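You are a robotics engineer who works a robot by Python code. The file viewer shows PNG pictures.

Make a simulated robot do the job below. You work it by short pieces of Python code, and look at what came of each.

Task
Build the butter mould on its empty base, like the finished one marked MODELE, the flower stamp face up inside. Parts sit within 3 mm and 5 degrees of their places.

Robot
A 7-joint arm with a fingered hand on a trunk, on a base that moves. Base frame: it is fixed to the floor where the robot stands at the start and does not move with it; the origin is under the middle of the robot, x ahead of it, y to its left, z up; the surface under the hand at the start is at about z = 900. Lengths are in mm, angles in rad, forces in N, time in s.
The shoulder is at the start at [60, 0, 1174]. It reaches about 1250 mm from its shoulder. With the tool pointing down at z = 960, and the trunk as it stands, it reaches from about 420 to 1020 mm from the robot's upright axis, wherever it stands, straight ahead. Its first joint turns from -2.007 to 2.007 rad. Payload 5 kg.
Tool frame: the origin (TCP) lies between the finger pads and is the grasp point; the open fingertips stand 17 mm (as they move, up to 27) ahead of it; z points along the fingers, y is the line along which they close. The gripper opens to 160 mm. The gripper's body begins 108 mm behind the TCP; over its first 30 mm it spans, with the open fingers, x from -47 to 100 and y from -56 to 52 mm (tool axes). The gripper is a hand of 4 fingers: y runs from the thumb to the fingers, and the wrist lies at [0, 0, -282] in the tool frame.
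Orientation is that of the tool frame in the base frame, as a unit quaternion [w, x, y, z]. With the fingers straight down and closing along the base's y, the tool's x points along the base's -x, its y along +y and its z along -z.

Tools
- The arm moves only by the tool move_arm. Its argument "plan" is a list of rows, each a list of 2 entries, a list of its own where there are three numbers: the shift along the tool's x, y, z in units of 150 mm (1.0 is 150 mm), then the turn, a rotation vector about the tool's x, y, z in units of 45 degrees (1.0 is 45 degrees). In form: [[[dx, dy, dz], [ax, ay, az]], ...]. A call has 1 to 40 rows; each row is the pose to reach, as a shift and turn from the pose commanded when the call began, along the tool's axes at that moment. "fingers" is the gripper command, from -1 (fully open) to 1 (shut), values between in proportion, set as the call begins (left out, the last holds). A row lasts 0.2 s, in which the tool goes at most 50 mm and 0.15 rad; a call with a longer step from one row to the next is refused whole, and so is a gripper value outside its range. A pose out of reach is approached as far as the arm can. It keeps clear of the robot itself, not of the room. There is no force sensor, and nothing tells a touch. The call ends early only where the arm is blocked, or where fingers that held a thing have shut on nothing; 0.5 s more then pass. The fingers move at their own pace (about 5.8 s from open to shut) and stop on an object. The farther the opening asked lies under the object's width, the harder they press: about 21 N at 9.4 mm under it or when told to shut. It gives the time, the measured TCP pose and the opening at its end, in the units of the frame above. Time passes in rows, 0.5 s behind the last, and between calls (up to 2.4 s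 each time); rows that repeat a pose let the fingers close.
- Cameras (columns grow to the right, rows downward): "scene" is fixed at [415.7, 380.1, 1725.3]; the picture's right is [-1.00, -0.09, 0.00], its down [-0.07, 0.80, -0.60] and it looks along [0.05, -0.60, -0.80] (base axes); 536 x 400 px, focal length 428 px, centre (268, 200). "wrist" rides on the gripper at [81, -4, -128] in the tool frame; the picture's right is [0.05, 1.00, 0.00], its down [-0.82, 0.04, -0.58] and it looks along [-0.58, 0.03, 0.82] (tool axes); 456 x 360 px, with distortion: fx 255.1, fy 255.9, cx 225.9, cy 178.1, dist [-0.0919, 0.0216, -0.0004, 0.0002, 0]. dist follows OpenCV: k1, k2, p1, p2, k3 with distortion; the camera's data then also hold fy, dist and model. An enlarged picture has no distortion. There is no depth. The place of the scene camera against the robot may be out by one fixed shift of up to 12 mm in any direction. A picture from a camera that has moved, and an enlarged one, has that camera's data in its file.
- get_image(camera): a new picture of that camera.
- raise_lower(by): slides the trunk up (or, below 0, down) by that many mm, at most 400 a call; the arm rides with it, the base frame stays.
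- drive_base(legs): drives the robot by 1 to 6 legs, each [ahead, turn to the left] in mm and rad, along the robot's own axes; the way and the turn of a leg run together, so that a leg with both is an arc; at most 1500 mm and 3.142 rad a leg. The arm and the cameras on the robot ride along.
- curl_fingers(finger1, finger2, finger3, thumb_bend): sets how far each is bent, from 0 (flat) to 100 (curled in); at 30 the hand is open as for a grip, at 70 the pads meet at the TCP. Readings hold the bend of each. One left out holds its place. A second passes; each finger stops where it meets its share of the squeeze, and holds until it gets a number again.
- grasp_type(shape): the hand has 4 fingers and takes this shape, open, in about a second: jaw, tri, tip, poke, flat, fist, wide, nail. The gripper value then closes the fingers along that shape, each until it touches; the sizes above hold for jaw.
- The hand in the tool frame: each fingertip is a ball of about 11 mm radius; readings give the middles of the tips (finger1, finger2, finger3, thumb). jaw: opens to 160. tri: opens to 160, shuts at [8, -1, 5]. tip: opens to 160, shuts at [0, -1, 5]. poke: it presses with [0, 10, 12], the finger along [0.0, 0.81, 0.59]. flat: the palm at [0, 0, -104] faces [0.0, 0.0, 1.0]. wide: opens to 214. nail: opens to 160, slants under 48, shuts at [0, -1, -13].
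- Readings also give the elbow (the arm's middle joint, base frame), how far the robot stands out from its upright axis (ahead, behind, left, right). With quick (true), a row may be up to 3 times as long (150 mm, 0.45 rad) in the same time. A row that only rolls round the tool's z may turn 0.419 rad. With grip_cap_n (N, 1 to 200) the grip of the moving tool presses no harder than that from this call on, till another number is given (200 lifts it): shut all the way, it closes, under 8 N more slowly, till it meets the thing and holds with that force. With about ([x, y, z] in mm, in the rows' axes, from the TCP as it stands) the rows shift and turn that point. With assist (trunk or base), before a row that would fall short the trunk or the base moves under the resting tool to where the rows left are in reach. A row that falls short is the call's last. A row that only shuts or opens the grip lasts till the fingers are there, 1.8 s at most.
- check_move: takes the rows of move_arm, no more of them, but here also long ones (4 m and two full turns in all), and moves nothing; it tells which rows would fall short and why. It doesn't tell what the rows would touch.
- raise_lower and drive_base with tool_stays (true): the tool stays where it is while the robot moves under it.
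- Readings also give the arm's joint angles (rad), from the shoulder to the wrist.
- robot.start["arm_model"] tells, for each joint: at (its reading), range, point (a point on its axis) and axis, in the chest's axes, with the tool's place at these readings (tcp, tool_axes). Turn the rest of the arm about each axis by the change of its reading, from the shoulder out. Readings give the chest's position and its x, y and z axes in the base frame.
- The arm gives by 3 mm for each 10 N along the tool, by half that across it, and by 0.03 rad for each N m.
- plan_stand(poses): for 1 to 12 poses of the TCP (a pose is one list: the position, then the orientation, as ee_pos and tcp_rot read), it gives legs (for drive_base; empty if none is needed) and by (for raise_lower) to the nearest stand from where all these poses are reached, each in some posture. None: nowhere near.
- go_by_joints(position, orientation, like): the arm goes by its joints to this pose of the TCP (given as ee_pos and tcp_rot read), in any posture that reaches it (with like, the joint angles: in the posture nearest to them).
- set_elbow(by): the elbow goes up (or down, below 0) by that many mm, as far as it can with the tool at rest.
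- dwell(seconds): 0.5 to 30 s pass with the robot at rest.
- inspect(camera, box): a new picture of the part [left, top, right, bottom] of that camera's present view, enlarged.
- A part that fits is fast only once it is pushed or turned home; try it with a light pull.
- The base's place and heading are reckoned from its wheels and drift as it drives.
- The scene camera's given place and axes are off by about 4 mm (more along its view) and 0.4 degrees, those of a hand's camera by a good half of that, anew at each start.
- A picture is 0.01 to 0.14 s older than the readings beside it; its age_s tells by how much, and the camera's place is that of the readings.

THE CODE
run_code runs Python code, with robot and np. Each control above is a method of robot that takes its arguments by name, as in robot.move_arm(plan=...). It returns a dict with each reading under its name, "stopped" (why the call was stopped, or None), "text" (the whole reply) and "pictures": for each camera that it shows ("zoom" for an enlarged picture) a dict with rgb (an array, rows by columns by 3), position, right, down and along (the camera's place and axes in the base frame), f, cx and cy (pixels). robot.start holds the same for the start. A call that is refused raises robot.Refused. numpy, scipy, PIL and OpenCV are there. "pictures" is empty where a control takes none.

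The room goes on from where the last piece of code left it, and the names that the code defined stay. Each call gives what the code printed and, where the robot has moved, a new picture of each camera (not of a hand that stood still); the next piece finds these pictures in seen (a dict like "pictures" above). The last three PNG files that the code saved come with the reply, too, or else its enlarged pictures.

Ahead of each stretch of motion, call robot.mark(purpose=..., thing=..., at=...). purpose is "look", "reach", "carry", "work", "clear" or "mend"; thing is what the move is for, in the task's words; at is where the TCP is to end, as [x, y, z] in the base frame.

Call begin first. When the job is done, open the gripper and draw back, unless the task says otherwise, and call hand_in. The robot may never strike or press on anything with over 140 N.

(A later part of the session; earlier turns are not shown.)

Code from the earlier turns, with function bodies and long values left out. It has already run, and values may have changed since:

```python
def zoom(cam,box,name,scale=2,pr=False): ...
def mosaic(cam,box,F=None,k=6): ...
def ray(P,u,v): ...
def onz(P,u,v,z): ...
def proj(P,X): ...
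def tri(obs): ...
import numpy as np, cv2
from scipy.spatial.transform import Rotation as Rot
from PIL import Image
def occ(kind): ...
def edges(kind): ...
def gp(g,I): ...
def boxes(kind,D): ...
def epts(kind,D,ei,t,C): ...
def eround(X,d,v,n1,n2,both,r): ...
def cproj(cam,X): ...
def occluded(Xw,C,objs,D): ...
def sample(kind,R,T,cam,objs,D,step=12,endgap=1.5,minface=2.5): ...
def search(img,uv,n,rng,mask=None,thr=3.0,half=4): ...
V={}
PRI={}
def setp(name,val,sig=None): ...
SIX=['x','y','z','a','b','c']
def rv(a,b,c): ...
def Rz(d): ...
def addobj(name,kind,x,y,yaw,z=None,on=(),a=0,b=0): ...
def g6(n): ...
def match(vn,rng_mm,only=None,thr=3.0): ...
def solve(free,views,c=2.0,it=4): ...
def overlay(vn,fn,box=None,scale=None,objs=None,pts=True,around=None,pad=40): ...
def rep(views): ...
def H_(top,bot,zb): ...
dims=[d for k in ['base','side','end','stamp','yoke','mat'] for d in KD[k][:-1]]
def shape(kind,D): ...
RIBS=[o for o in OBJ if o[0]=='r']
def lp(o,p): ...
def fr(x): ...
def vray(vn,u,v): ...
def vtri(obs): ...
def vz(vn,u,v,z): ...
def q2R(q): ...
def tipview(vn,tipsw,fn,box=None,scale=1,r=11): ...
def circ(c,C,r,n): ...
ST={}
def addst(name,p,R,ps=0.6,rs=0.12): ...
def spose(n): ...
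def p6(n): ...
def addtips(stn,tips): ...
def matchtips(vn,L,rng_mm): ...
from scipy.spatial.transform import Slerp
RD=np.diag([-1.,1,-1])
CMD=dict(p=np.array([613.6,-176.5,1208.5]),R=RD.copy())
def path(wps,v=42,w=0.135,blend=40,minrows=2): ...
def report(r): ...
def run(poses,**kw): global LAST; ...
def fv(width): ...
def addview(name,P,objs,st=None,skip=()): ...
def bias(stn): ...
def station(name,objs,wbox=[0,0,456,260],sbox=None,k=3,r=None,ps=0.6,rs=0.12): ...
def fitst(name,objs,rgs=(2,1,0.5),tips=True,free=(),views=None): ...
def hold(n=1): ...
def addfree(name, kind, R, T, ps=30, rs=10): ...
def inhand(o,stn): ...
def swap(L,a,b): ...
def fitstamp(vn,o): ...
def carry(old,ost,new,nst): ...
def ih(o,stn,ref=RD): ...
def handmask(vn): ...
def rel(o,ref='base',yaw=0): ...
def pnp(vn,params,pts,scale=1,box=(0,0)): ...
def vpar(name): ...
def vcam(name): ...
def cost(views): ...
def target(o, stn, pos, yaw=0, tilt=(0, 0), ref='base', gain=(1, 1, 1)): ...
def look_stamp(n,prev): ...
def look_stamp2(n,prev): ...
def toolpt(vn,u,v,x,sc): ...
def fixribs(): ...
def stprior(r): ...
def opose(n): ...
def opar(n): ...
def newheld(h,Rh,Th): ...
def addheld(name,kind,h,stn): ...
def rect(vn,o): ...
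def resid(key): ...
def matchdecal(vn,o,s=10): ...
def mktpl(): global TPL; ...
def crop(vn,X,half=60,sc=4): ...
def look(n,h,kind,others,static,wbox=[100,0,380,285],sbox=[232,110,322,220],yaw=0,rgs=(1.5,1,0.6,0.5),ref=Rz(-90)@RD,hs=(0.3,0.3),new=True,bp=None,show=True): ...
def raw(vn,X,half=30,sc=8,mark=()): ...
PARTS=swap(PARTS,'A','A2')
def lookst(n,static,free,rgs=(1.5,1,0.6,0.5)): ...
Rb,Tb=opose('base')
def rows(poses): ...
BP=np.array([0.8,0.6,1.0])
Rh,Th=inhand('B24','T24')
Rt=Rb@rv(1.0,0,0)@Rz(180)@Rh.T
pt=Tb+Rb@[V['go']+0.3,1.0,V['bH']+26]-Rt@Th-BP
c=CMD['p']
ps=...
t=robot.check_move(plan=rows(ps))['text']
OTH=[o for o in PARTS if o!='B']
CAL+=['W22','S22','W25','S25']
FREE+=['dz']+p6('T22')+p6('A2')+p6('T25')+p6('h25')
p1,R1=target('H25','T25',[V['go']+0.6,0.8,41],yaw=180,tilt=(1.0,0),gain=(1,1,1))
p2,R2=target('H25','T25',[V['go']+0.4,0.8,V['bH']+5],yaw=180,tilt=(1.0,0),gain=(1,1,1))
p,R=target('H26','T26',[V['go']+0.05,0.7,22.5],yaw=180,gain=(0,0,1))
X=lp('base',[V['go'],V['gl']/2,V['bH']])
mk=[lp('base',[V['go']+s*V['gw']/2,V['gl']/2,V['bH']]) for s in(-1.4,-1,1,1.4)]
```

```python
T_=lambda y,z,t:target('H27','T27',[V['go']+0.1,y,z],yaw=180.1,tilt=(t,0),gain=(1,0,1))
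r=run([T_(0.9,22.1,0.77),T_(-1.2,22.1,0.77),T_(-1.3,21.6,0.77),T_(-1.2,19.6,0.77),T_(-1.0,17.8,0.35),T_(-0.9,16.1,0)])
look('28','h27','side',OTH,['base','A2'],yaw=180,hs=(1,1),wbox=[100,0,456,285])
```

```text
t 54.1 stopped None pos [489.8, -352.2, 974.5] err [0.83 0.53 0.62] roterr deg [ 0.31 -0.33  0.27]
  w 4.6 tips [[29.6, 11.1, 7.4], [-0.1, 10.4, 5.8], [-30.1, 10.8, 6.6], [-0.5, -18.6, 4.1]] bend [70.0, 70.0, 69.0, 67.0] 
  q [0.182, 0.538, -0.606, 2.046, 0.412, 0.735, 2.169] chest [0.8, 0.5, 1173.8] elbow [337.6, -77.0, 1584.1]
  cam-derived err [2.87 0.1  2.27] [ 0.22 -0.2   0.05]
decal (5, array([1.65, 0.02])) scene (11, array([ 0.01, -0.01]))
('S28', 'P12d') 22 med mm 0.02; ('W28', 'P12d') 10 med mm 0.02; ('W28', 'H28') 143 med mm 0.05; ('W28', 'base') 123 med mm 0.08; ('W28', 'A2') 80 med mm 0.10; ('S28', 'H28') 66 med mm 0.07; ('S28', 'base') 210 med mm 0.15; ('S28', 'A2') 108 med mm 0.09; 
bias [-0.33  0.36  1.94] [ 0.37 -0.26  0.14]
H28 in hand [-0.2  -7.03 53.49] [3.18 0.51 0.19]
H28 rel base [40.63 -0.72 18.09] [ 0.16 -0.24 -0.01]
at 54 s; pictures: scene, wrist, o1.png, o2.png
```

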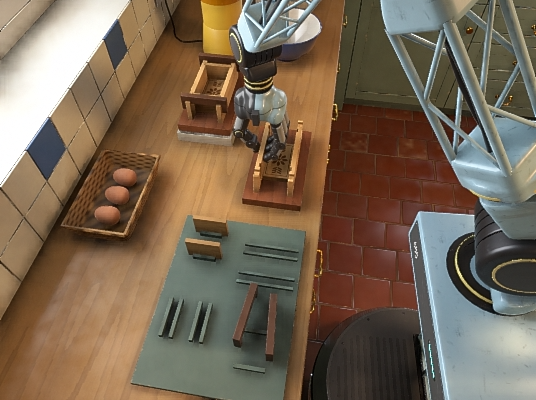

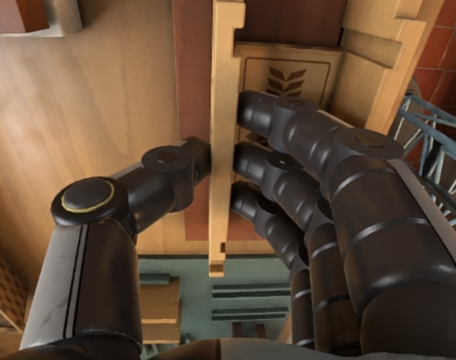

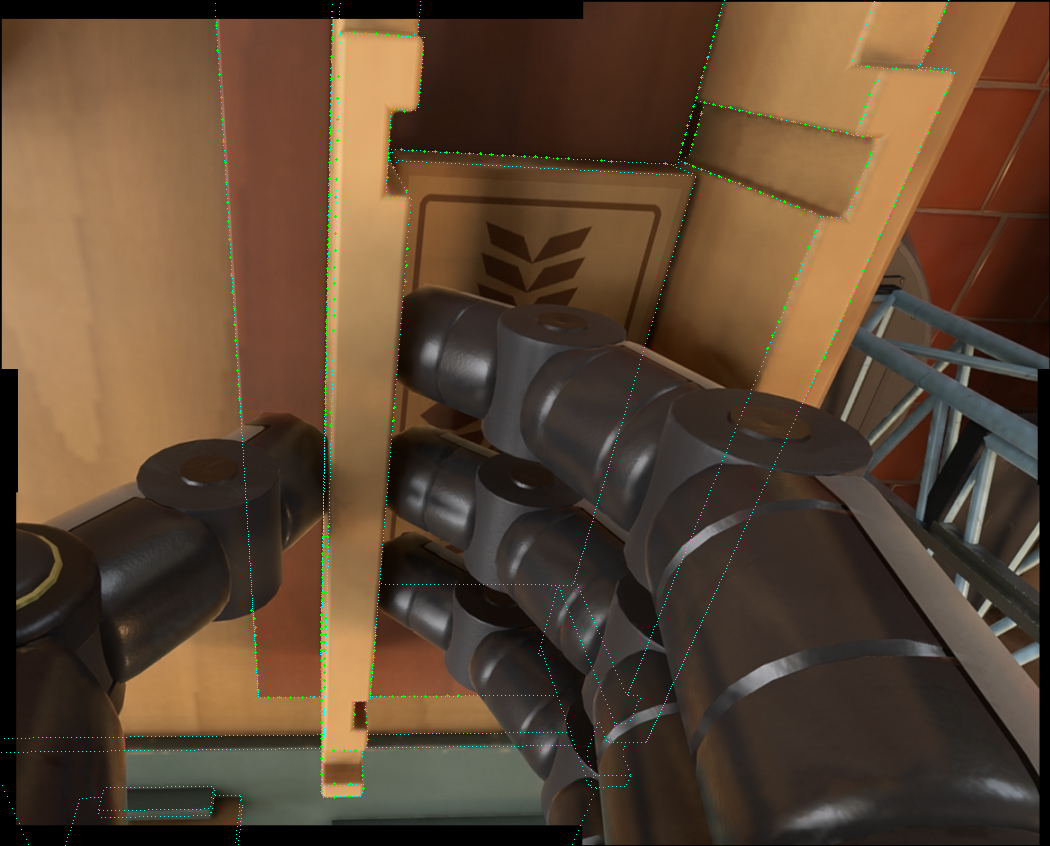

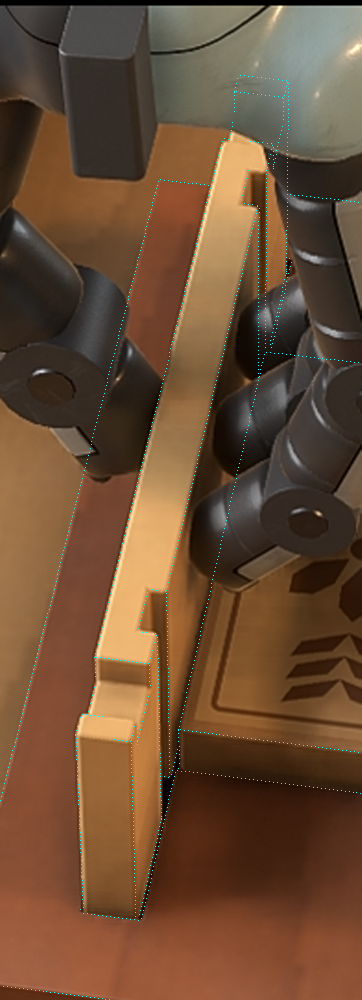

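```python
c=CMD['p'];R=CMD['R']
robot.mark(purpose='clear',thing='second long side',at=(c+[0,0,50]).round(1).tolist())
r=run(hold(1),fingers=fv(32))
r=run(path([(c+[0,0,50],R,25)]))
addfree('B2','side',*opose('H28'));PARTS=swap(PARTS,'B','B2')
station('29',PARTS+RIBS,wbox=[100,0,456,285],sbox=[232,110,322,220],ps=1.0);handmask('W29');handmask('S29')
lookst('29',['base','A2'],['B2']);rel('B2',yaw=180);overlay('S29','o1.png',pts=False);overlay('W29','o2.png')
```

```text
t 55.8 stopped None pos [491.1, -350.9, 973.9] err [2.13 1.83 0.02] roterr deg [ 0.31 -0.33  0.27]
  w 31.9 tips [[30.3, 26.9, 5.9], [0.3, 26.1, 7.1], [-30.5, 27.3, 6.9], [-0.5, -28.5, 3.3]] bend [62.0, 62.0, 62.0, 62.0] 
  q [0.183, 0.539, -0.604, 2.046, 0.414, 0.733, 2.166] chest [0.7, 0.4, 1173.8] elbow [336.6, -73.5, 1585.5]
t 56.8 stopped None pos [489.2, -351.1, 1024.4] err [0.23 1.63 0.52] roterr deg [ 0.31 -0.33  0.27]
  w 31.4 tips [[30.3, 26.9, 5.9], [0.3, 26.1, 7.1], [-30.5, 27.3, 6.9], [-0.5, -28.5, 3.3]] bend [62.0, 62.0, 62.0, 62.0] 
  q [0.134, 0.464, -0.66, 2.023, 0.351, 0.822, 2.217] chest [0.7, 0.3, 1173.8] elbow [308.0, -58.5, 1603.0]
  cam-derived err [1.42 2.63 1.3 ] [ 0.24 -0.11  0.15]
decal (11, array([1.88, 0.82])) scene (19, array([0., 0.]))
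('S29', 'P12d') 38 med mm 0.02; ('W29', 'P12d') 28 med mm 0.04; ('W29', 'B2') 153 med mm 0.05; ('W29', 'base') 135 med mm 0.15; ('W29', 'A2') 65 med mm 0.12; ('S29', 'B2') 101 med mm 0.11; ('S29', 'base') 222 med mm 0.15; ('S29', 'A2') 106 med mm 0.09; 
bias [-1.14  0.29  1.52] [ 0.27 -0.22  0.22]
B2 rel base [40.47 -0.7  16.83] [0.07 0.   0.08]
at 57 s; pictures: scene, wrist, o1.png, o2.png
```

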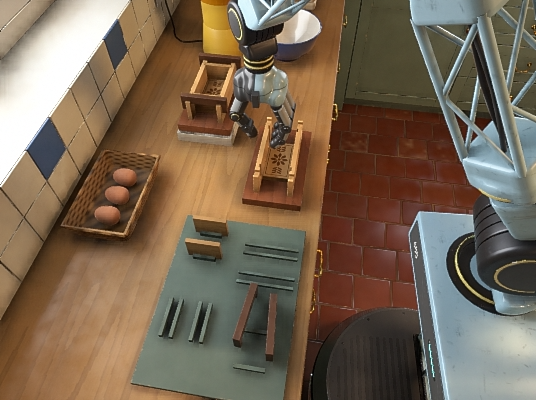

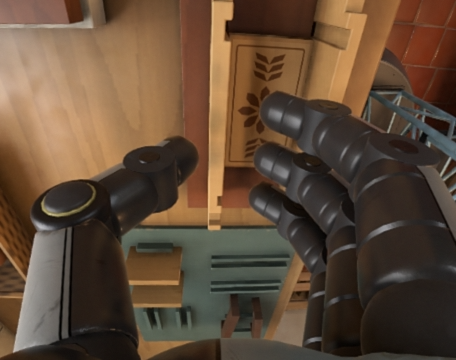

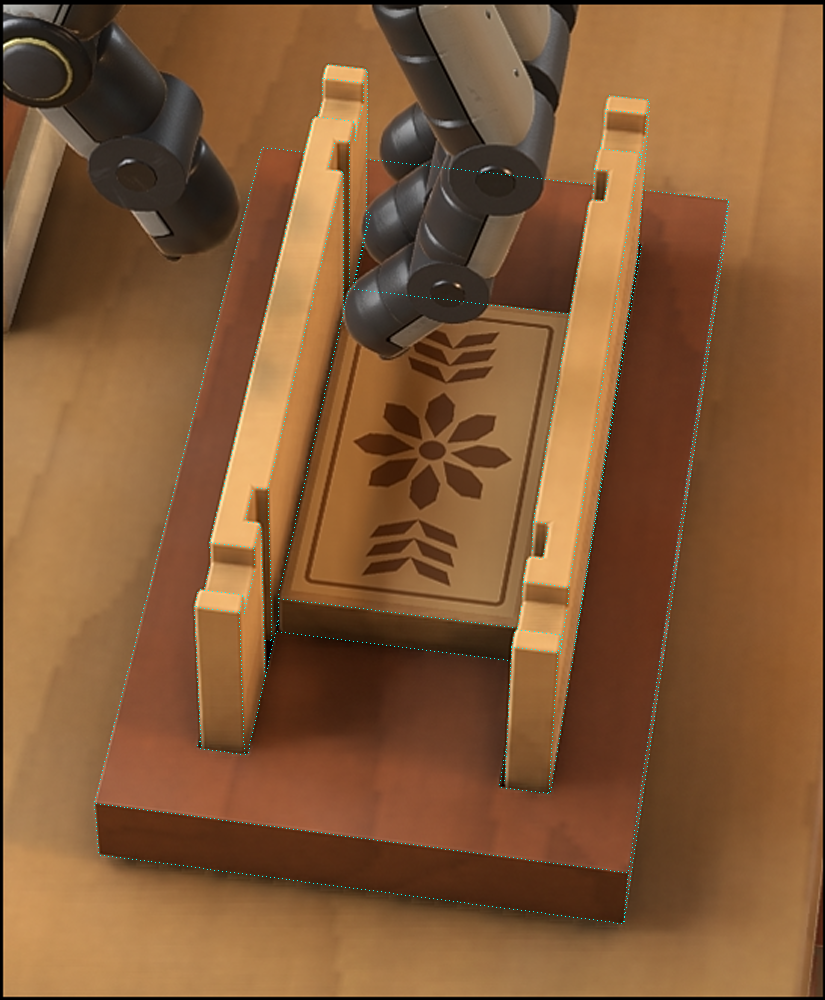

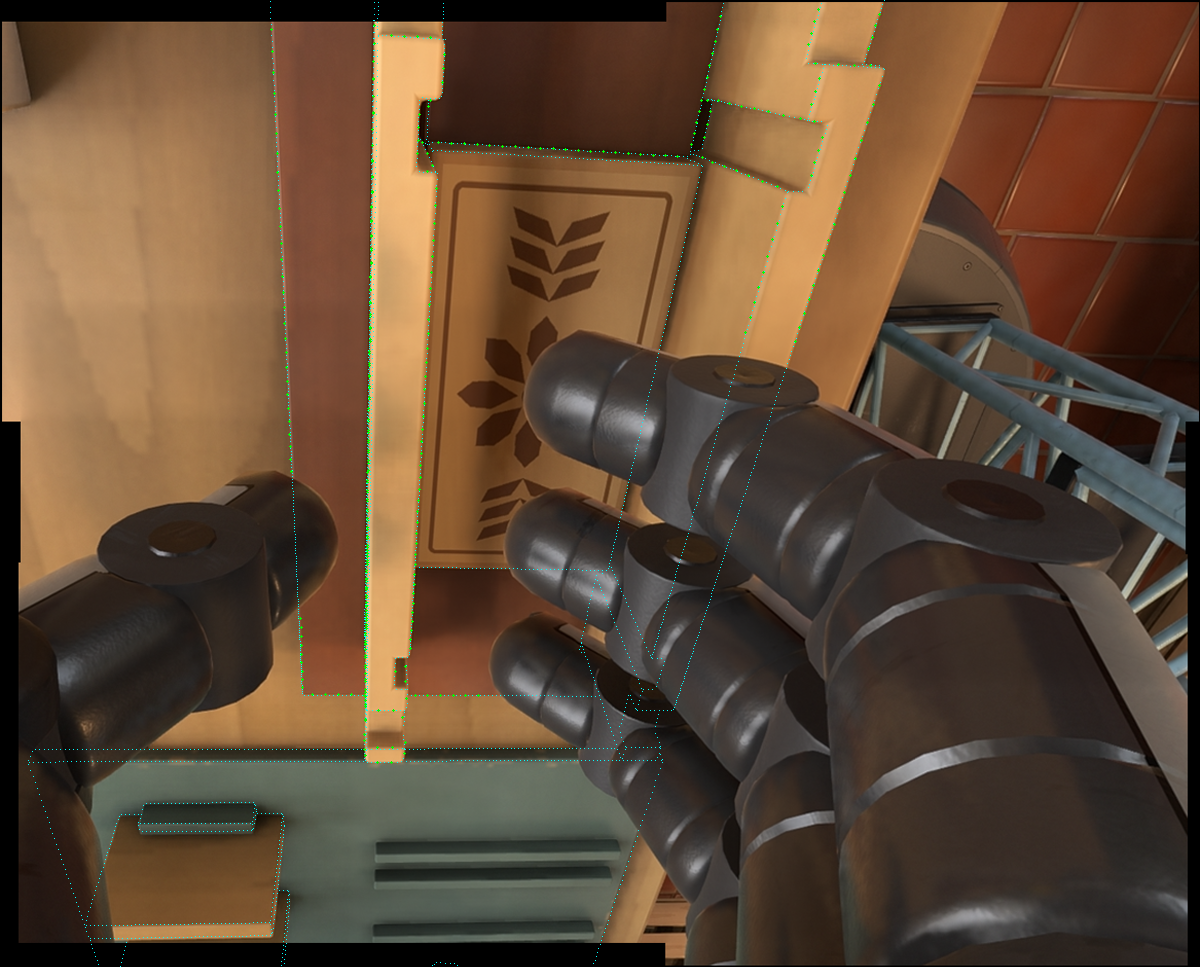

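```python
RE,TE=opose('E1')
robot.mark(purpose='reach',thing='first end board',at=(TE+[0,0,V['eh']-5]).round(1).tolist())
r=robot.grasp_type(shape='tip');LAST=r;report(r)
```

```text
t 57.7 stopped None pos [489.3, -351.2, 1024.1] err [0.33 1.53 0.22] roterr deg [ 0.31 -0.33  0.27]
  w 160.0 tips [[30.0, 120.9, -11.4], [-0.1, 89.9, 6.9], [-30.5, 121.5, -11.6], [-0.7, -89.1, 6.6]] bend [4.0, 30.0, 5.0, 31.0] 
  q [0.136, 0.466, -0.66, 2.021, 0.351, 0.822, 2.217] chest [0.7, 0.4, 1173.8] elbow [306.0, -59.4, 1605.5]
at 58 s; pictures: scene, wrist
```

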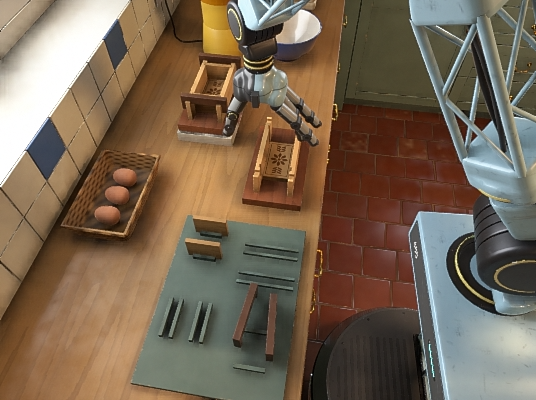

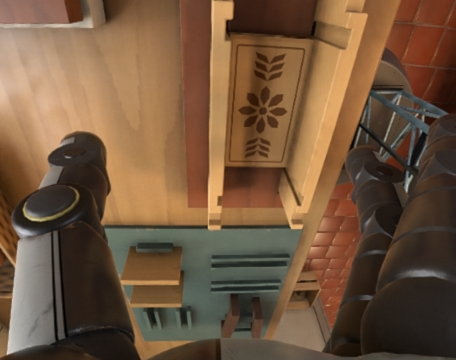

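```python
Rg=RE@Rz(-180)@RD
gE=TE+[0,0,V['eh']-12]-Rg@np.array([0,0,6.7])
c=CMD['p'];Rm_=Slerp([0,1],Rot.from_matrix([CMD['R'],Rg]))
ps=path([(c+[25,55,16],Rm_(0.25).as_matrix()),(gE+[0,-5,70],Rg),(gE+[0,0,36]-BP,Rg,14)],w=0.1)
t=robot.check_move(plan=rows(ps))['text'];print(len(ps),t);assert 'every row' in t
r=run(ps,fingers=fv(26))
station('30',PARTS+RIBS,wbox=[0,0,456,285],ps=1.0);handmask('W30')
fitst('30',['E1','E2','mat'],rgs=(4,3,2,1,0.6),tips=False)
print((np.array([opose(n)[1] for n in ST['T30']['tips']])-TE)@RE);overlay('W30','o1.png')
```

```text
21 every row is in reach
fingertips at the last pose, as now bent (base frame): [[609.0, -261.0, 1006.0], [582.0, -226.0, 988.0], [550.0, -256.0, 1007.0], [596.0, -48.0, 990.0]]
t 62.3 stopped None pos [588.6, -138.2, 995.7] err [-0.08  0.46  0.64] roterr deg [ 0.11 -0.12  0.05]
  w 28.0 tips [[29.8, 123.4, -14.7], [0.3, 23.5, 6.4], [-29.8, 125.2, -14.8], [-0.2, -25.9, 4.3]] bend [2.0, 64.0, 1.0, 63.0] 
  q [0.061, 0.407, -0.23, 2.093, 0.154, 0.656, 1.255] chest [0.6, 0.4, 1173.7] elbow [296.4, -24.5, 1615.9]
  cam-derived err [-1.02  0.94  0.11] [ 0.21 -0.09 -0.07]
('W30', 'E1') 62 med mm 0.05; ('W30', 'E2') 48 med mm 0.05; ('W30', 'mat') 125 med mm 0.31; 
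st [-0.48 -1.97 -0.55 -0.14  0.03 -0.03] bias [-0.15 -1.34  0.23] [ 0.05 -0.07 -0.07]
[[  28.83 -125.46  100.46]
 [  -0.52  -25.5    79.42]
 [ -30.77 -127.18  100.49]
 [  -0.96   23.9    81.56]]
at 62 s; pictures: scene, wrist, o1.png
```

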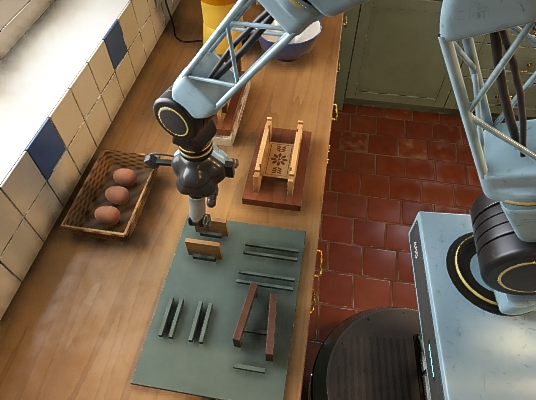

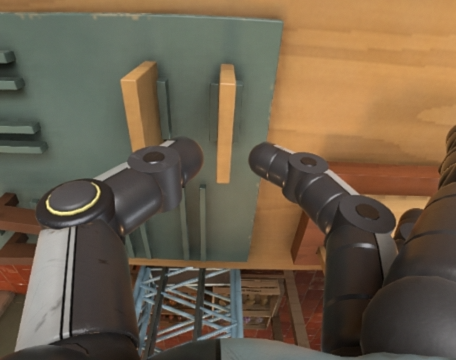

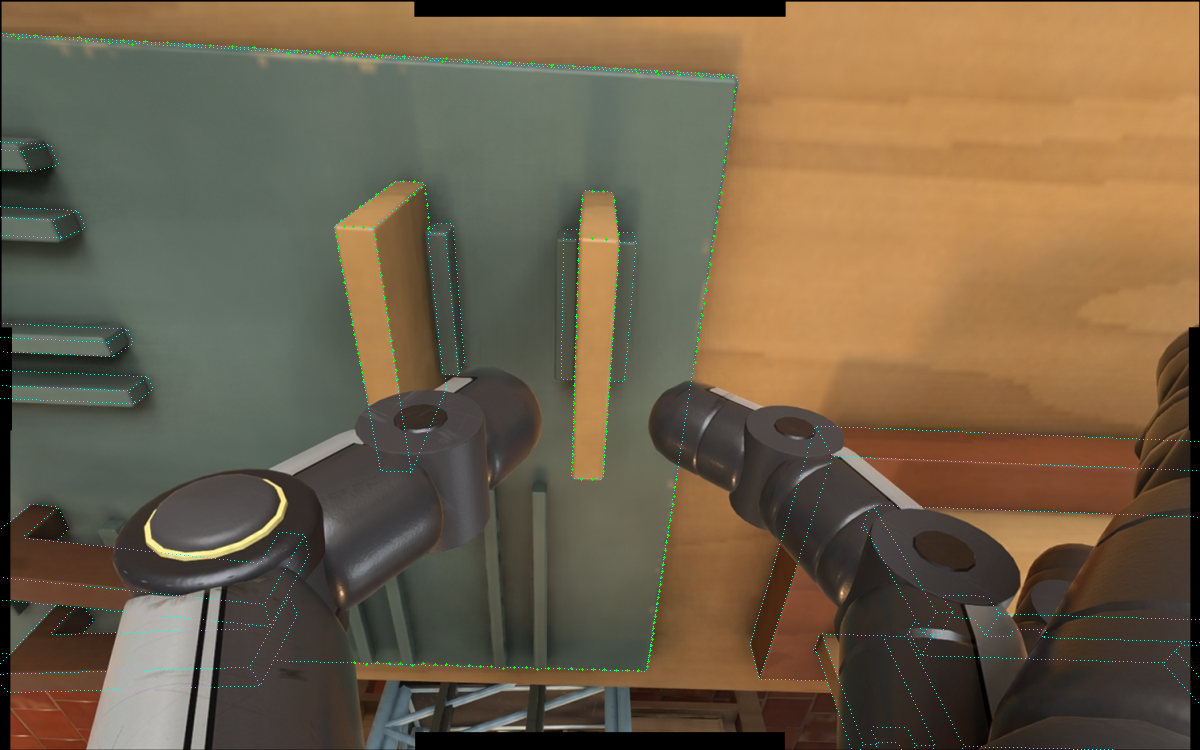

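```python
Rg=RE@Rz(-180)@RD@rv(-3.7,0,0)
gE=TE+[0,0,V['eh']-11]-Rg@np.array([0,-1.2,5.3])
b=np.array([0.0,-1.2,0.3])
r=run(path([(gE-b,Rg,14)]))
r=run(hold(1),fingers=1,grip_cap_n=12)
addfree('E31','end',RE,TE)
for k,s in dict(z=0.15,b=0.06,x=0.15).items(): PRI['E31.'+k]=(V['E31.'+k]+(0.05 if k=='z' else 0),s)
station('31',swap(PARTS,'E1','E31')+RIBS,wbox=[60,0,340,240],sbox=[165,200,255,267],ps=1.0);handmask('W31');handmask('S31')
for k in SIX: V['T31.'+k]=V['T30.'+k]
fitst('31',['E2','mat'],rgs=(3,2,1,0.6),tips=False)
fitst('31',['E31','mat','E2'],rgs=(3,2,1,0.6,0.5),tips=False,free=p6('E31'));rel('E31','E1')
RF=Rz(180)@RD
R_,T_=opose('E31');print((np.array([opose(n)[1] for n in ST['T31']['tips']])-T_)@R_);ih('E31','T31',RF)
overlay('W31','o1.png');overlay('S31','o2.png',scale=1.5)
```

```text
t 63.7 stopped None pos [590.5, -136.3, 959.6] err [1.09 1.42 0.17] roterr deg [-0.09 -0.26  0.06]
  w 28.0 tips [[29.8, 123.4, -14.7], [0.3, 23.5, 6.4], [-29.8, 125.2, -14.8], [-0.2, -25.9, 4.3]] bend [2.0, 64.0, 1.0, 63.0] 
  q [-0.005, 0.464, -0.267, 2.117, 0.105, 0.564, 1.33] chest [0.8, 0.4, 1173.7] elbow [319.0, -10.7, 1600.3]
t 65.6 stopped None pos [590.4, -136.1, 959.8] err [0.99 1.62 0.37] roterr deg [-0.09 -0.26  0.06]
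  w 9.4 tips [[29.9, 112.3, -5.8], [0.0, 13.4, 5.4], [-29.9, 112.9, -6.2], [0.3, -15.2, 2.7]] bend [12.0, 69.0, 12.0, 68.0] 
  q [-0.007, 0.464, -0.267, 2.117, 0.105, 0.564, 1.33] chest [0.7, 0.5, 1173.7] elbow [318.1, -10.5, 1601.2]
  cam-derived err [0.66 1.62 0.82] [ 0.04 -0.26 -0.12]
('W31', 'E2') 49 med mm 0.05; ('W31', 'mat') 76 med mm 0.29; ('S31', 'E2') 50 med mm 0.06; ('S31', 'mat') 34 med mm 0.16; 
st [-1.16 -0.96 -0.29 -0.1  -0.06  0.01] bias [-0.35 -0.01  0.57] [-0.1  -0.32 -0.07]
('W31', 'E31') 67 med mm 0.11; ('W31', 'E2') 47 med mm 0.11; ('W31', 'mat') 72 med mm 0.20; ('S31', 'E31') 21 med mm 0.10; ('S31', 'E2') 50 med mm 0.06; ('S31', 'mat') 34 med mm 0.16; 
st [-1.1  -0.89 -0.69 -0.11 -0.07  0.13] bias [-0.3   0.06  0.16] [-0.1  -0.33  0.05]
E31 rel E1 [0.03 0.21 0.34] [-1.34 -0.09  0.56]
[[  28.51 -113.2    60.49]
 [  -0.45  -14.61   44.96]
 [ -31.3  -113.25   60.67]
 [   0.1    14.08   46.45]]
E31 in hand [ 0.13 -3.11 49.7 ] [ 2.44 -0.23 -0.52]
at 66 s; pictures: scene, wrist, o1.png, o2.png
```

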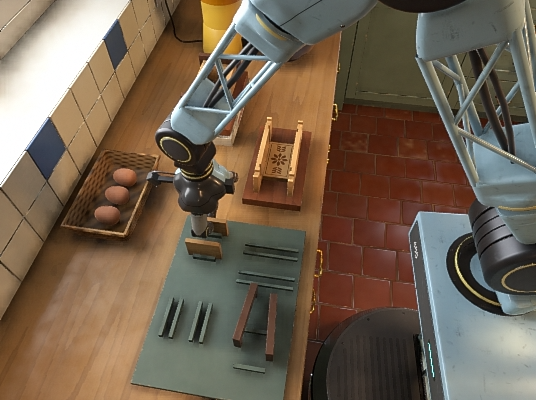

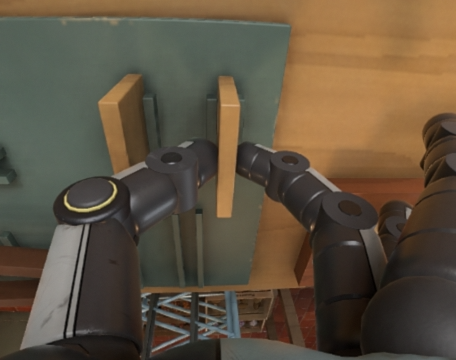

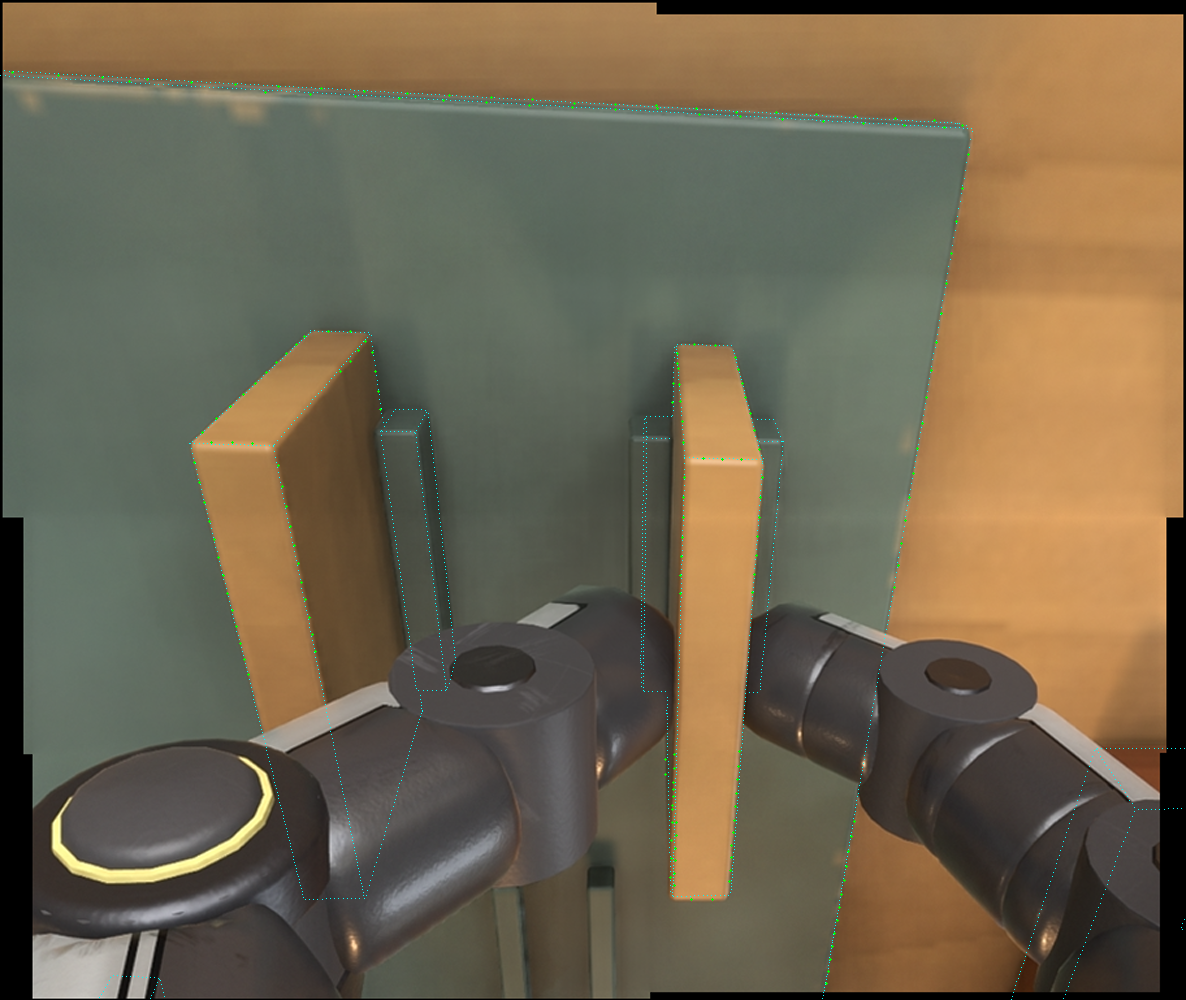

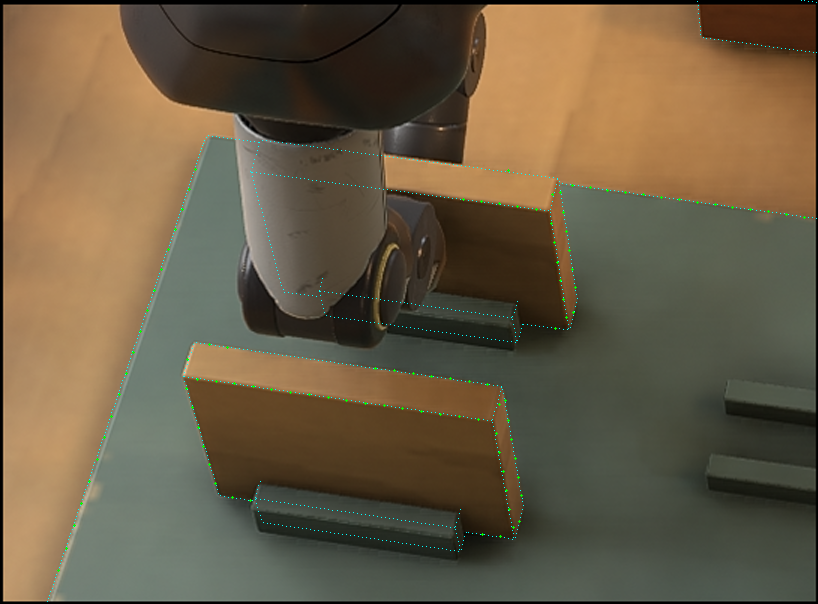

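```python
def between(ya,xa,z):
    Rb,Tb=opose('base');a=(lp('A2',[xa,ya,z])-Tb)@Rb;b=(lp('B2',[xa,-ya,z])-Tb)@Rb
    return (a+b)/2,np.degrees(np.arctan2(b[1]-a[1],b[0]-a[0])),b[0]-a[0]
vm=(V['v0']+V['v1'])/2
S_,yw,sp=between(-vm,V['st']/2-V['vd'],V['sh']);print(S_,yw,sp,between(vm,V['st']/2-V['vd'],V['sh']))
Rh,Th=inhand('E31','T31');newheld('hE',Rh,Th)
Rb,Tb=opose('base');Rt=Rb@Rh.T;pt=Tb+Rb@(S_+[0,0,12])-Rt@Th-np.array([-0.3,-0.3,0.5])
robot.mark(purpose='carry',thing='first end board',at=(pt-[0,0,68]).round(1).tolist())
c=CMD['p'];R=CMD['R']
ps=path([(c+[0,0,18],R,12),(c+[0,0,95],R,34),(pt+[15,30,28],Rt,40),(pt,Rt,20)])
t=robot.check_move(plan=rows(ps))['text'];print(len(ps),t);assert 'every row' in t
r=run(ps)
BP=np.array([-0.3,-0.5,0.5])
OTH=[o for o in PARTS if o!='E1']
look('32','hE','end',OTH,['base','A2','B2'],hs=(2,2),rgs=(3,2,1,0.6,0.5),wbox=[0,0,380,260],sbox=[235,100,325,200],ref=RF)
```

```text
[  0.3  -66.61  78.5 ] 0.08244978092239516 76.44860504518999 (array([-0.03, 64.95, 78.57]), np.float64(0.08263884699068451), np.float64(76.75304974912805))
15 every row is in reach
fingertips at the last pose, as now bent (base frame): [[468.0, -529.0, 1055.0], [447.0, -427.0, 1039.0], [408.0, -524.0, 1053.0], [449.0, -399.0, 1040.0]]
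t 69.1 stopped None pos [447.3, -415.0, 1044.3] err [-0.23  0.06  0.56] roterr deg [-0.07  0.03  0.05]
  w 9.6 tips [[29.7, 95.1, 4.0], [-0.3, 12.3, 5.6], [-30.0, 97.5, 4.2], [0.3, -15.2, 2.7]] bend [27.0, 69.0, 24.0, 68.0] 
  q [0.459, 0.372, -0.41, 2.033, 0.173, 0.742, 0.688] chest [0.5, 0.5, 1173.7] elbow [248.3, -111.3, 1626.3]
  cam-derived err [1.23 0.47 1.18] [ 0.07 -0.02 -0.17]
decal (23, array([-0.  ,  2.55])) scene (25, array([-0.02,  0.04]))
('S32', 'P12d') 50 med mm 0.03; ('W32', 'P12d') 46 med mm 0.03; ('W32', 'H32') 77 med mm 0.04; ('W32', 'base') 261 med mm 0.15; ('W32', 'A2') 73 med mm 0.19; ('W32', 'B2') 166 med mm 0.19; ('S32', 'H32') 52 med mm 0.17; ('S32', 'base') 175 med mm 0.18; ('S32', 'A2') 108 med mm 0.09; ('S32', 'B2') 110 med mm 0.09; 
bias [-0.22 -2.79  0.32] [ 0.08 -0.01 -0.07]
H32 in hand [ 0.18 -4.62 49.56] [ 3.94 -0.33 -0.14]
H32 rel base [  0.65 -67.52  90.39] [ 1.58  0.08 -0.44]
at 69 s; pictures: scene, wrist, o1.png, o2.png
```

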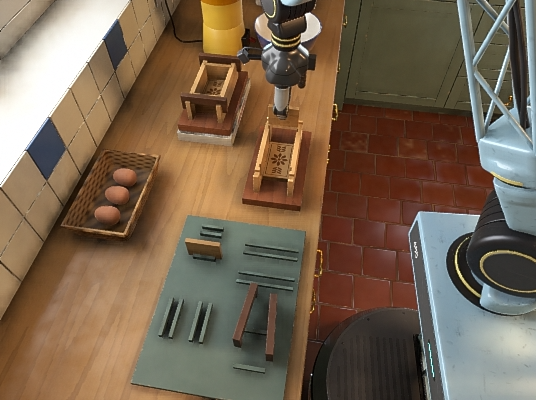

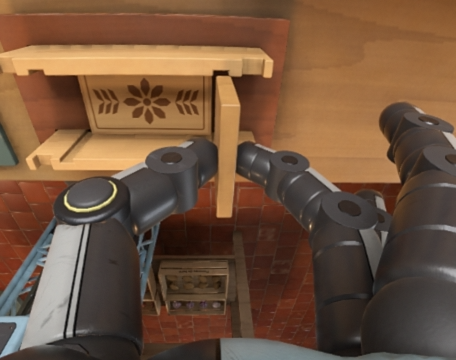

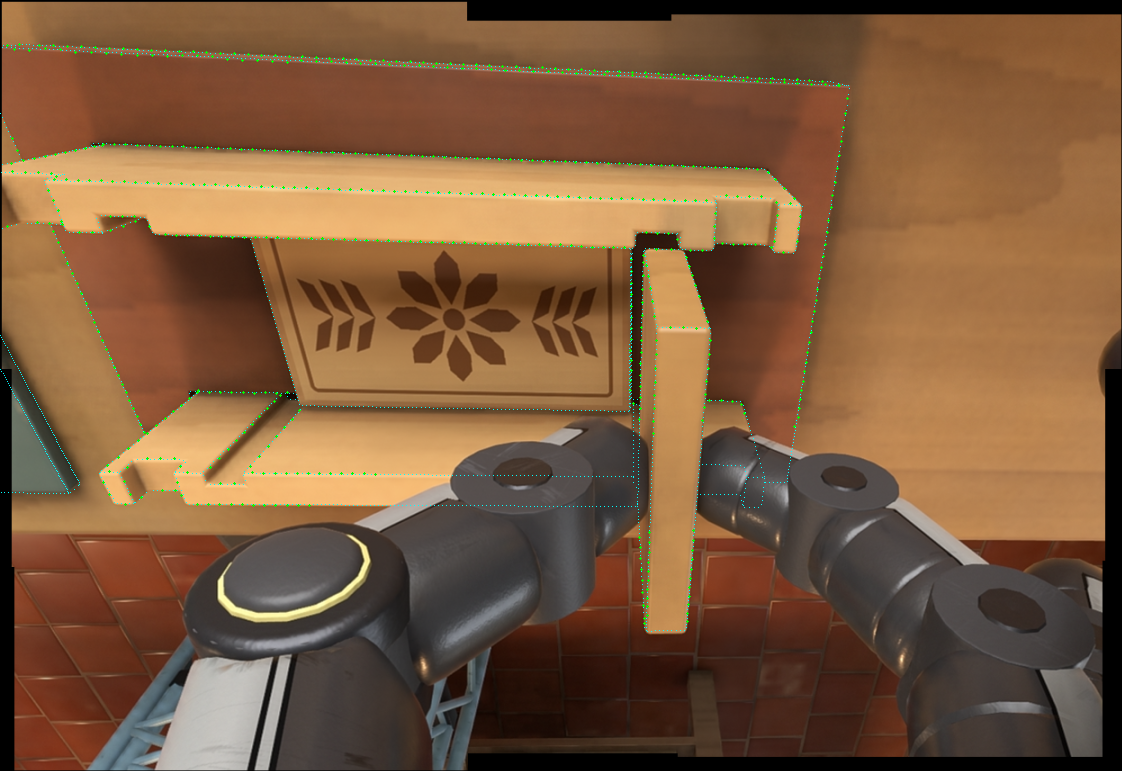

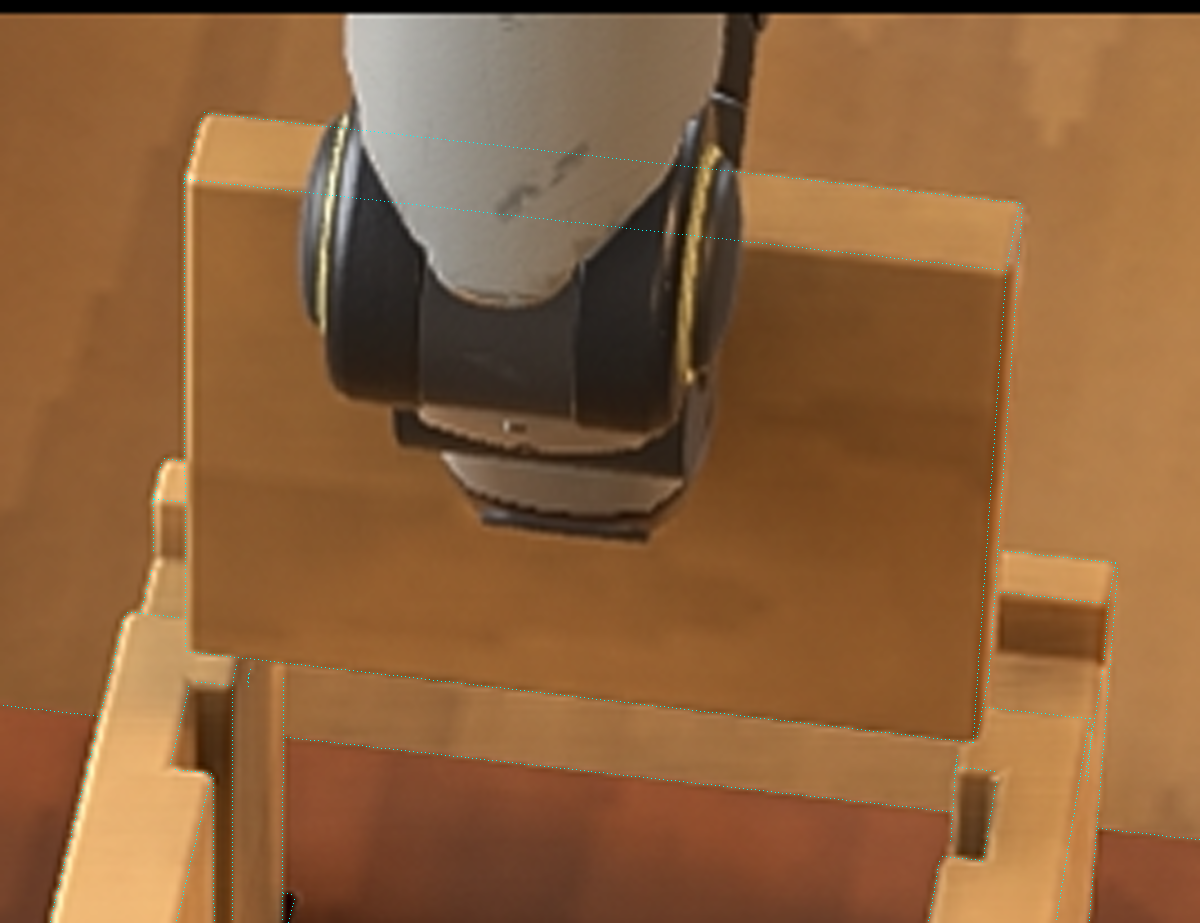

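```python
p,R=target('H32','T32',S_+[0,0,3],yaw=yw,gain=(1,0,1))
r=run(path([(p,R,5)]),grip_cap_n=200)
BP=bias('T32')[0]*0+np.array([-0.2,-2.5,0.4])
look('33','h32','end',OTH,['base','A2','B2'],hs=(1,1),rgs=(2,1,0.6,0.5),wbox=[0,0,380,260],sbox=[235,100,325,200],ref=RF)
```

```text
t 70.2 stopped None pos [448.1, -411.5, 1033.4] err [ 0.71  1.27 -1.49] roterr deg [ 0.35 -0.15 -0.02]
  w 8.5 tips [[29.7, 95.1, 4.0], [-0.3, 12.3, 5.6], [-30.3, 94.7, 4.2], [-0.6, -13.2, 2.9]] bend [27.0, 70.0, 26.0, 68.0] 
  q [0.445, 0.374, -0.412, 2.058, 0.162, 0.696, 0.698] chest [0.7, 0.4, 1173.7] elbow [251.1, -107.9, 1624.6]
  cam-derived err [-0.07  0.78  1.17] [ 0.31 -0.07 -0.06]
decal (23, array([0.33, 0.36])) scene (25, array([-0.02,  0.04]))
('S33', 'P12d') 50 med mm 0.03; ('W33', 'P12d') 46 med mm 0.03; ('W33', 'H33') 73 med mm 0.05; ('W33', 'base') 243 med mm 0.14; ('W33', 'A2') 74 med mm 0.19; ('W33', 'B2') 166 med mm 0.19; ('S33', 'H33') 53 med mm 0.25; ('S33', 'base') 164 med mm 0.19; ('S33', 'A2') 106 med mm 0.09; ('S33', 'B2') 106 med mm 0.10; 
bias [-0.47 -1.79  0.69] [ 0.35 -0.2  -0.14]
H33 in hand [ 0.25 -4.3  49.3 ] [ 4.14 -0.27 -0.17]
H33 rel base [  0.2  -65.68  82.16] [ 0.48 -0.15  0.04]
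at 70 s; pictures: scene, wrist, o1.png, o2.png
```

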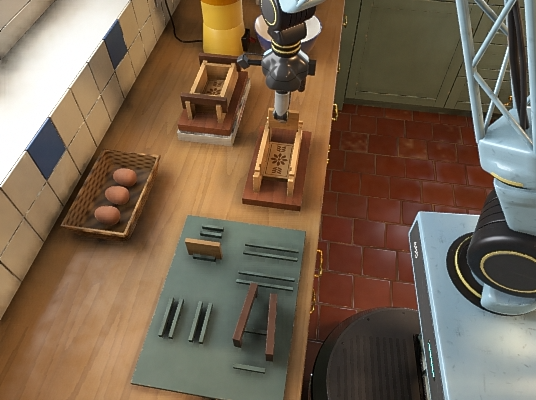

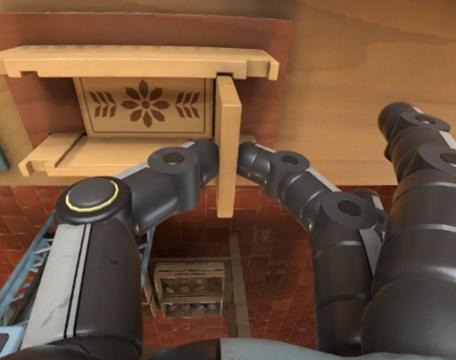

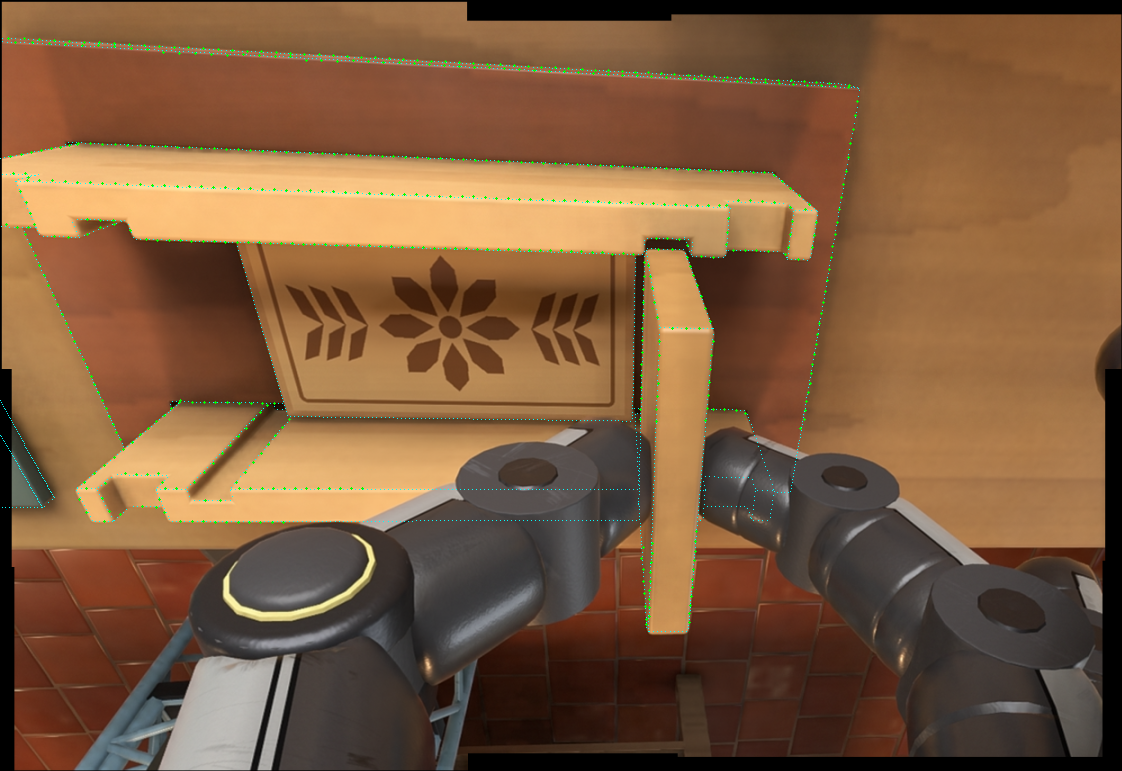

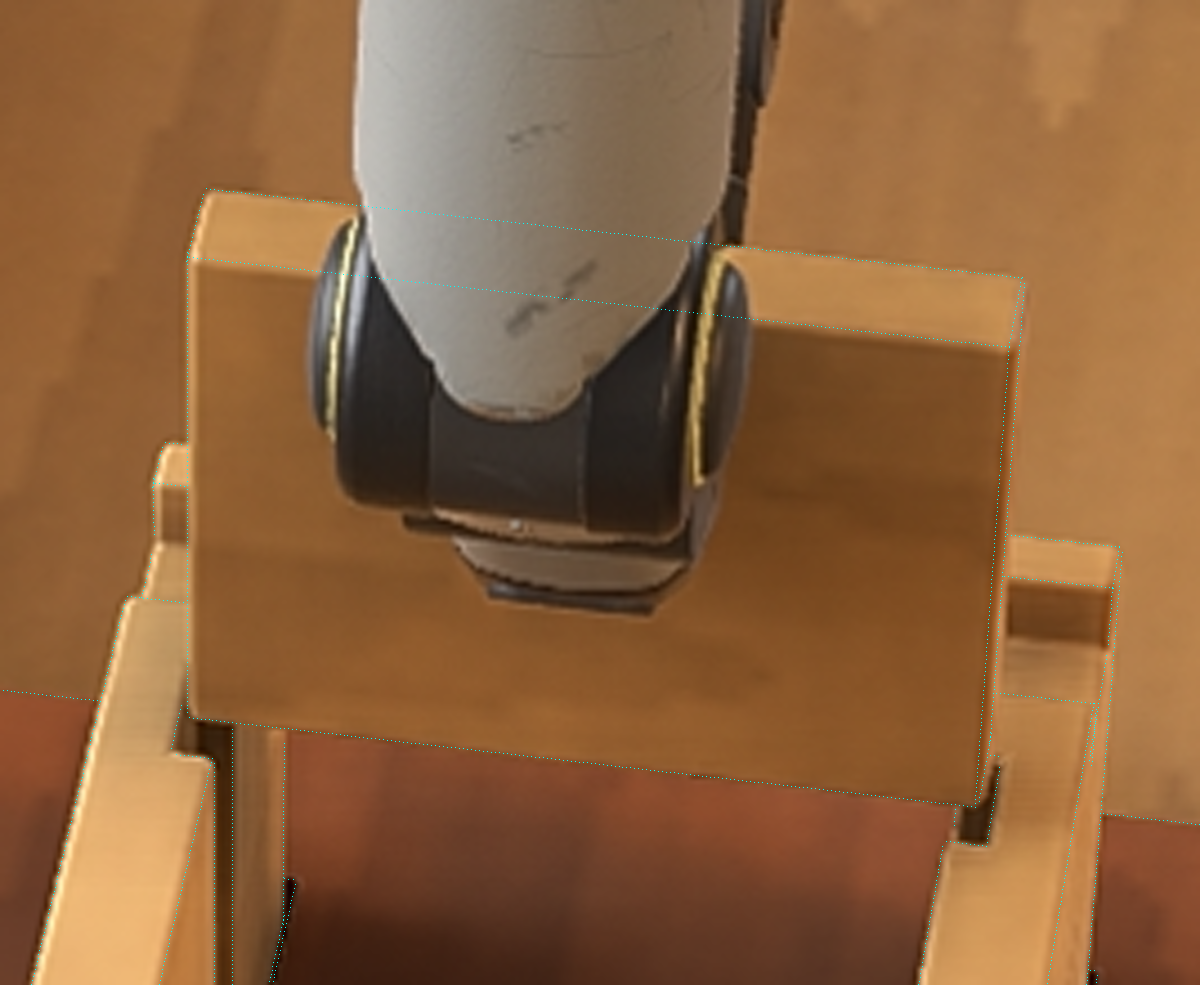

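```python
CAL+=['W29','S29','W33','S33'];FREE+=p6('T29')+p6('B2')+p6('T33')+p6('h33')
for k in 'ab': PRI['B2.'+k]=(0,0.05)
for rg in [0.6,0.5]:
    sd=solve(FREE,CAL,it=5)
    for v in('W29','S29','W33','S33'): match(v,rg,['base','A2','B2','H33'])
rep(['W33','S33']);print({k:round(float(V[k]),2) for k in dims+['dz']},g6('M'),g6('S'),V['zb'],V['zt']);rel('A2');rel('B2',yaw=180);rel('P12');rel('H33');print(bias('T33'))
vm=(V['v0']+V['v1'])/2;S_,yw,sp=between(-vm,V['st']/2-V['vd'],V['sh']);print(S_,yw,sp)
p,R=target('H33','T33',S_+[0,0,1.2],yaw=yw,gain=(0,0,0))
r=run(path([(p,R,5)]));BP=bias('T33')[0]*0+spose('T33')[1]-ST['T33']['cmd']['p']
look('34','h33','end',OTH,['base','A2','B2'],hs=(0.3,0.3),wbox=[0,0,380,260],sbox=[235,100,325,200],ref=RF,show=False)
Image.fromarray(np.hstack([raw('W34',lp('B2',[4,vm,V['sh']]),60,5),raw('S34',lp('B2',[4,vm,V['sh']]),30,10)])).save('o1.png')
```

```text
('S33', 'P12d') 50 med mm 0.03; ('W33', 'P12d') 46 med mm 0.03; ('W33', 'base') 243 med mm 0.10; ('W33', 'A2') 75 med mm 0.22; ('W33', 'B2') 166 med mm 0.18; ('W33', 'H33') 75 med mm 0.05; ('S33', 'base') 164 med mm 0.19; ('S33', 'A2') 105 med mm 0.10; ('S33', 'B2') 105 med mm 0.08; ('S33', 'H33') 52 med mm 0.23; 
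{'go': 40.13, 'gw': 13.28, 'bW': 140.22, 'bL': 250.38, 'gl': 205.59, 'rl': 119.85, 'bH': 22.69, 'gd': 6.0, 'rd': 3.07, 'st': 12.08, 'vd': 3.99, 'v0': 60.06, 'v1': 71.49, 'n0': 80.59, 'n1': 95.89, 'sl': 204.69, 'sh': 61.76, 'nd': 7.95, 'ew': 74.33, 'et': 10.09, 'eh': 55.84, 'pw': 66.11, 'pl': 118.23, 'ph': 14.76, 'yl': 117.81, 'yi': 95.09, 'yt': 13.81, 'yh': 42.48, 'yb': 22.01, 'mW': 280.42, 'mL': 379.15, 'mH': 7.87, 'dz': 0.44} [-1.96 -1.45  2.15 -0.24 -0.01  0.23] [-1.45 -1.74  5.39  0.26 -0.17  0.13] 903.751781489769 901.6862160777756
A2 rel base [-40.24  -0.82  16.8 ] [0.03 0.03 0.21]
B2 rel base [40.44 -0.72 16.86] [0.01 0.03 0.08]
P12 rel base [-0.03 -0.65 19.83] [ 0.02 -0.01 -0.02]
H33 rel base [  0.23 -65.67  82.34] [ 0.47 -0.15  0.05]
(array([-0.37, -1.82,  0.57]), array([ 0.33, -0.18, -0.12]))
[  0.29 -66.56  78.57] 0.08585932698968465 76.44403079787361
t 70.9 stopped None pos [447.5, -413.4, 1032.4] err [0.12 0.26 0.08] roterr deg [ 0.35 -0.15 -0.13]
  w 8.5 tips [[29.7, 95.1, 4.0], [-0.3, 12.3, 5.6], [-30.1, 95.2, 4.1], [-0.6, -13.2, 2.9]] bend [27.0, 70.0, 26.0, 68.0] 
  q [0.447, 0.377, -0.412, 2.058, 0.164, 0.693, 0.696] chest [0.7, 0.4, 1173.7] elbow [251.3, -110.6, 1625.0]
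  cam-derived err [1.56 1.04 3.4 ] [ 0.31 -0.21 -0.08]
decal (23, array([0.11, 0.28])) scene (25, array([-0.03,  0.02]))
('S34', 'P12d') 50 med mm 0.03; ('W34', 'P12d') 46 med mm 0.03; ('W34', 'H34') 74 med mm 0.04; ('W34', 'base') 242 med mm 0.09; ('W34', 'A2') 73 med mm 0.19; ('W34', 'B2') 161 med mm 0.16; ('S34', 'H34') 53 med mm 0.26; ('S34', 'base') 165 med mm 0.19; ('S34', 'A2') 105 med mm 0.10; ('S34', 'B2') 104 med mm 0.08; 
bias [ 0.02 -1.37  1.37] [ 0.33 -0.21 -0.12]
H34 in hand [ 0.22 -4.28 49.15] [ 4.16 -0.32 -0.15]
H34 rel base [  0.61 -66.07  80.61] [ 0.48 -0.11  0.03]
at 71 s; pictures: scene, wrist, o1.png
```

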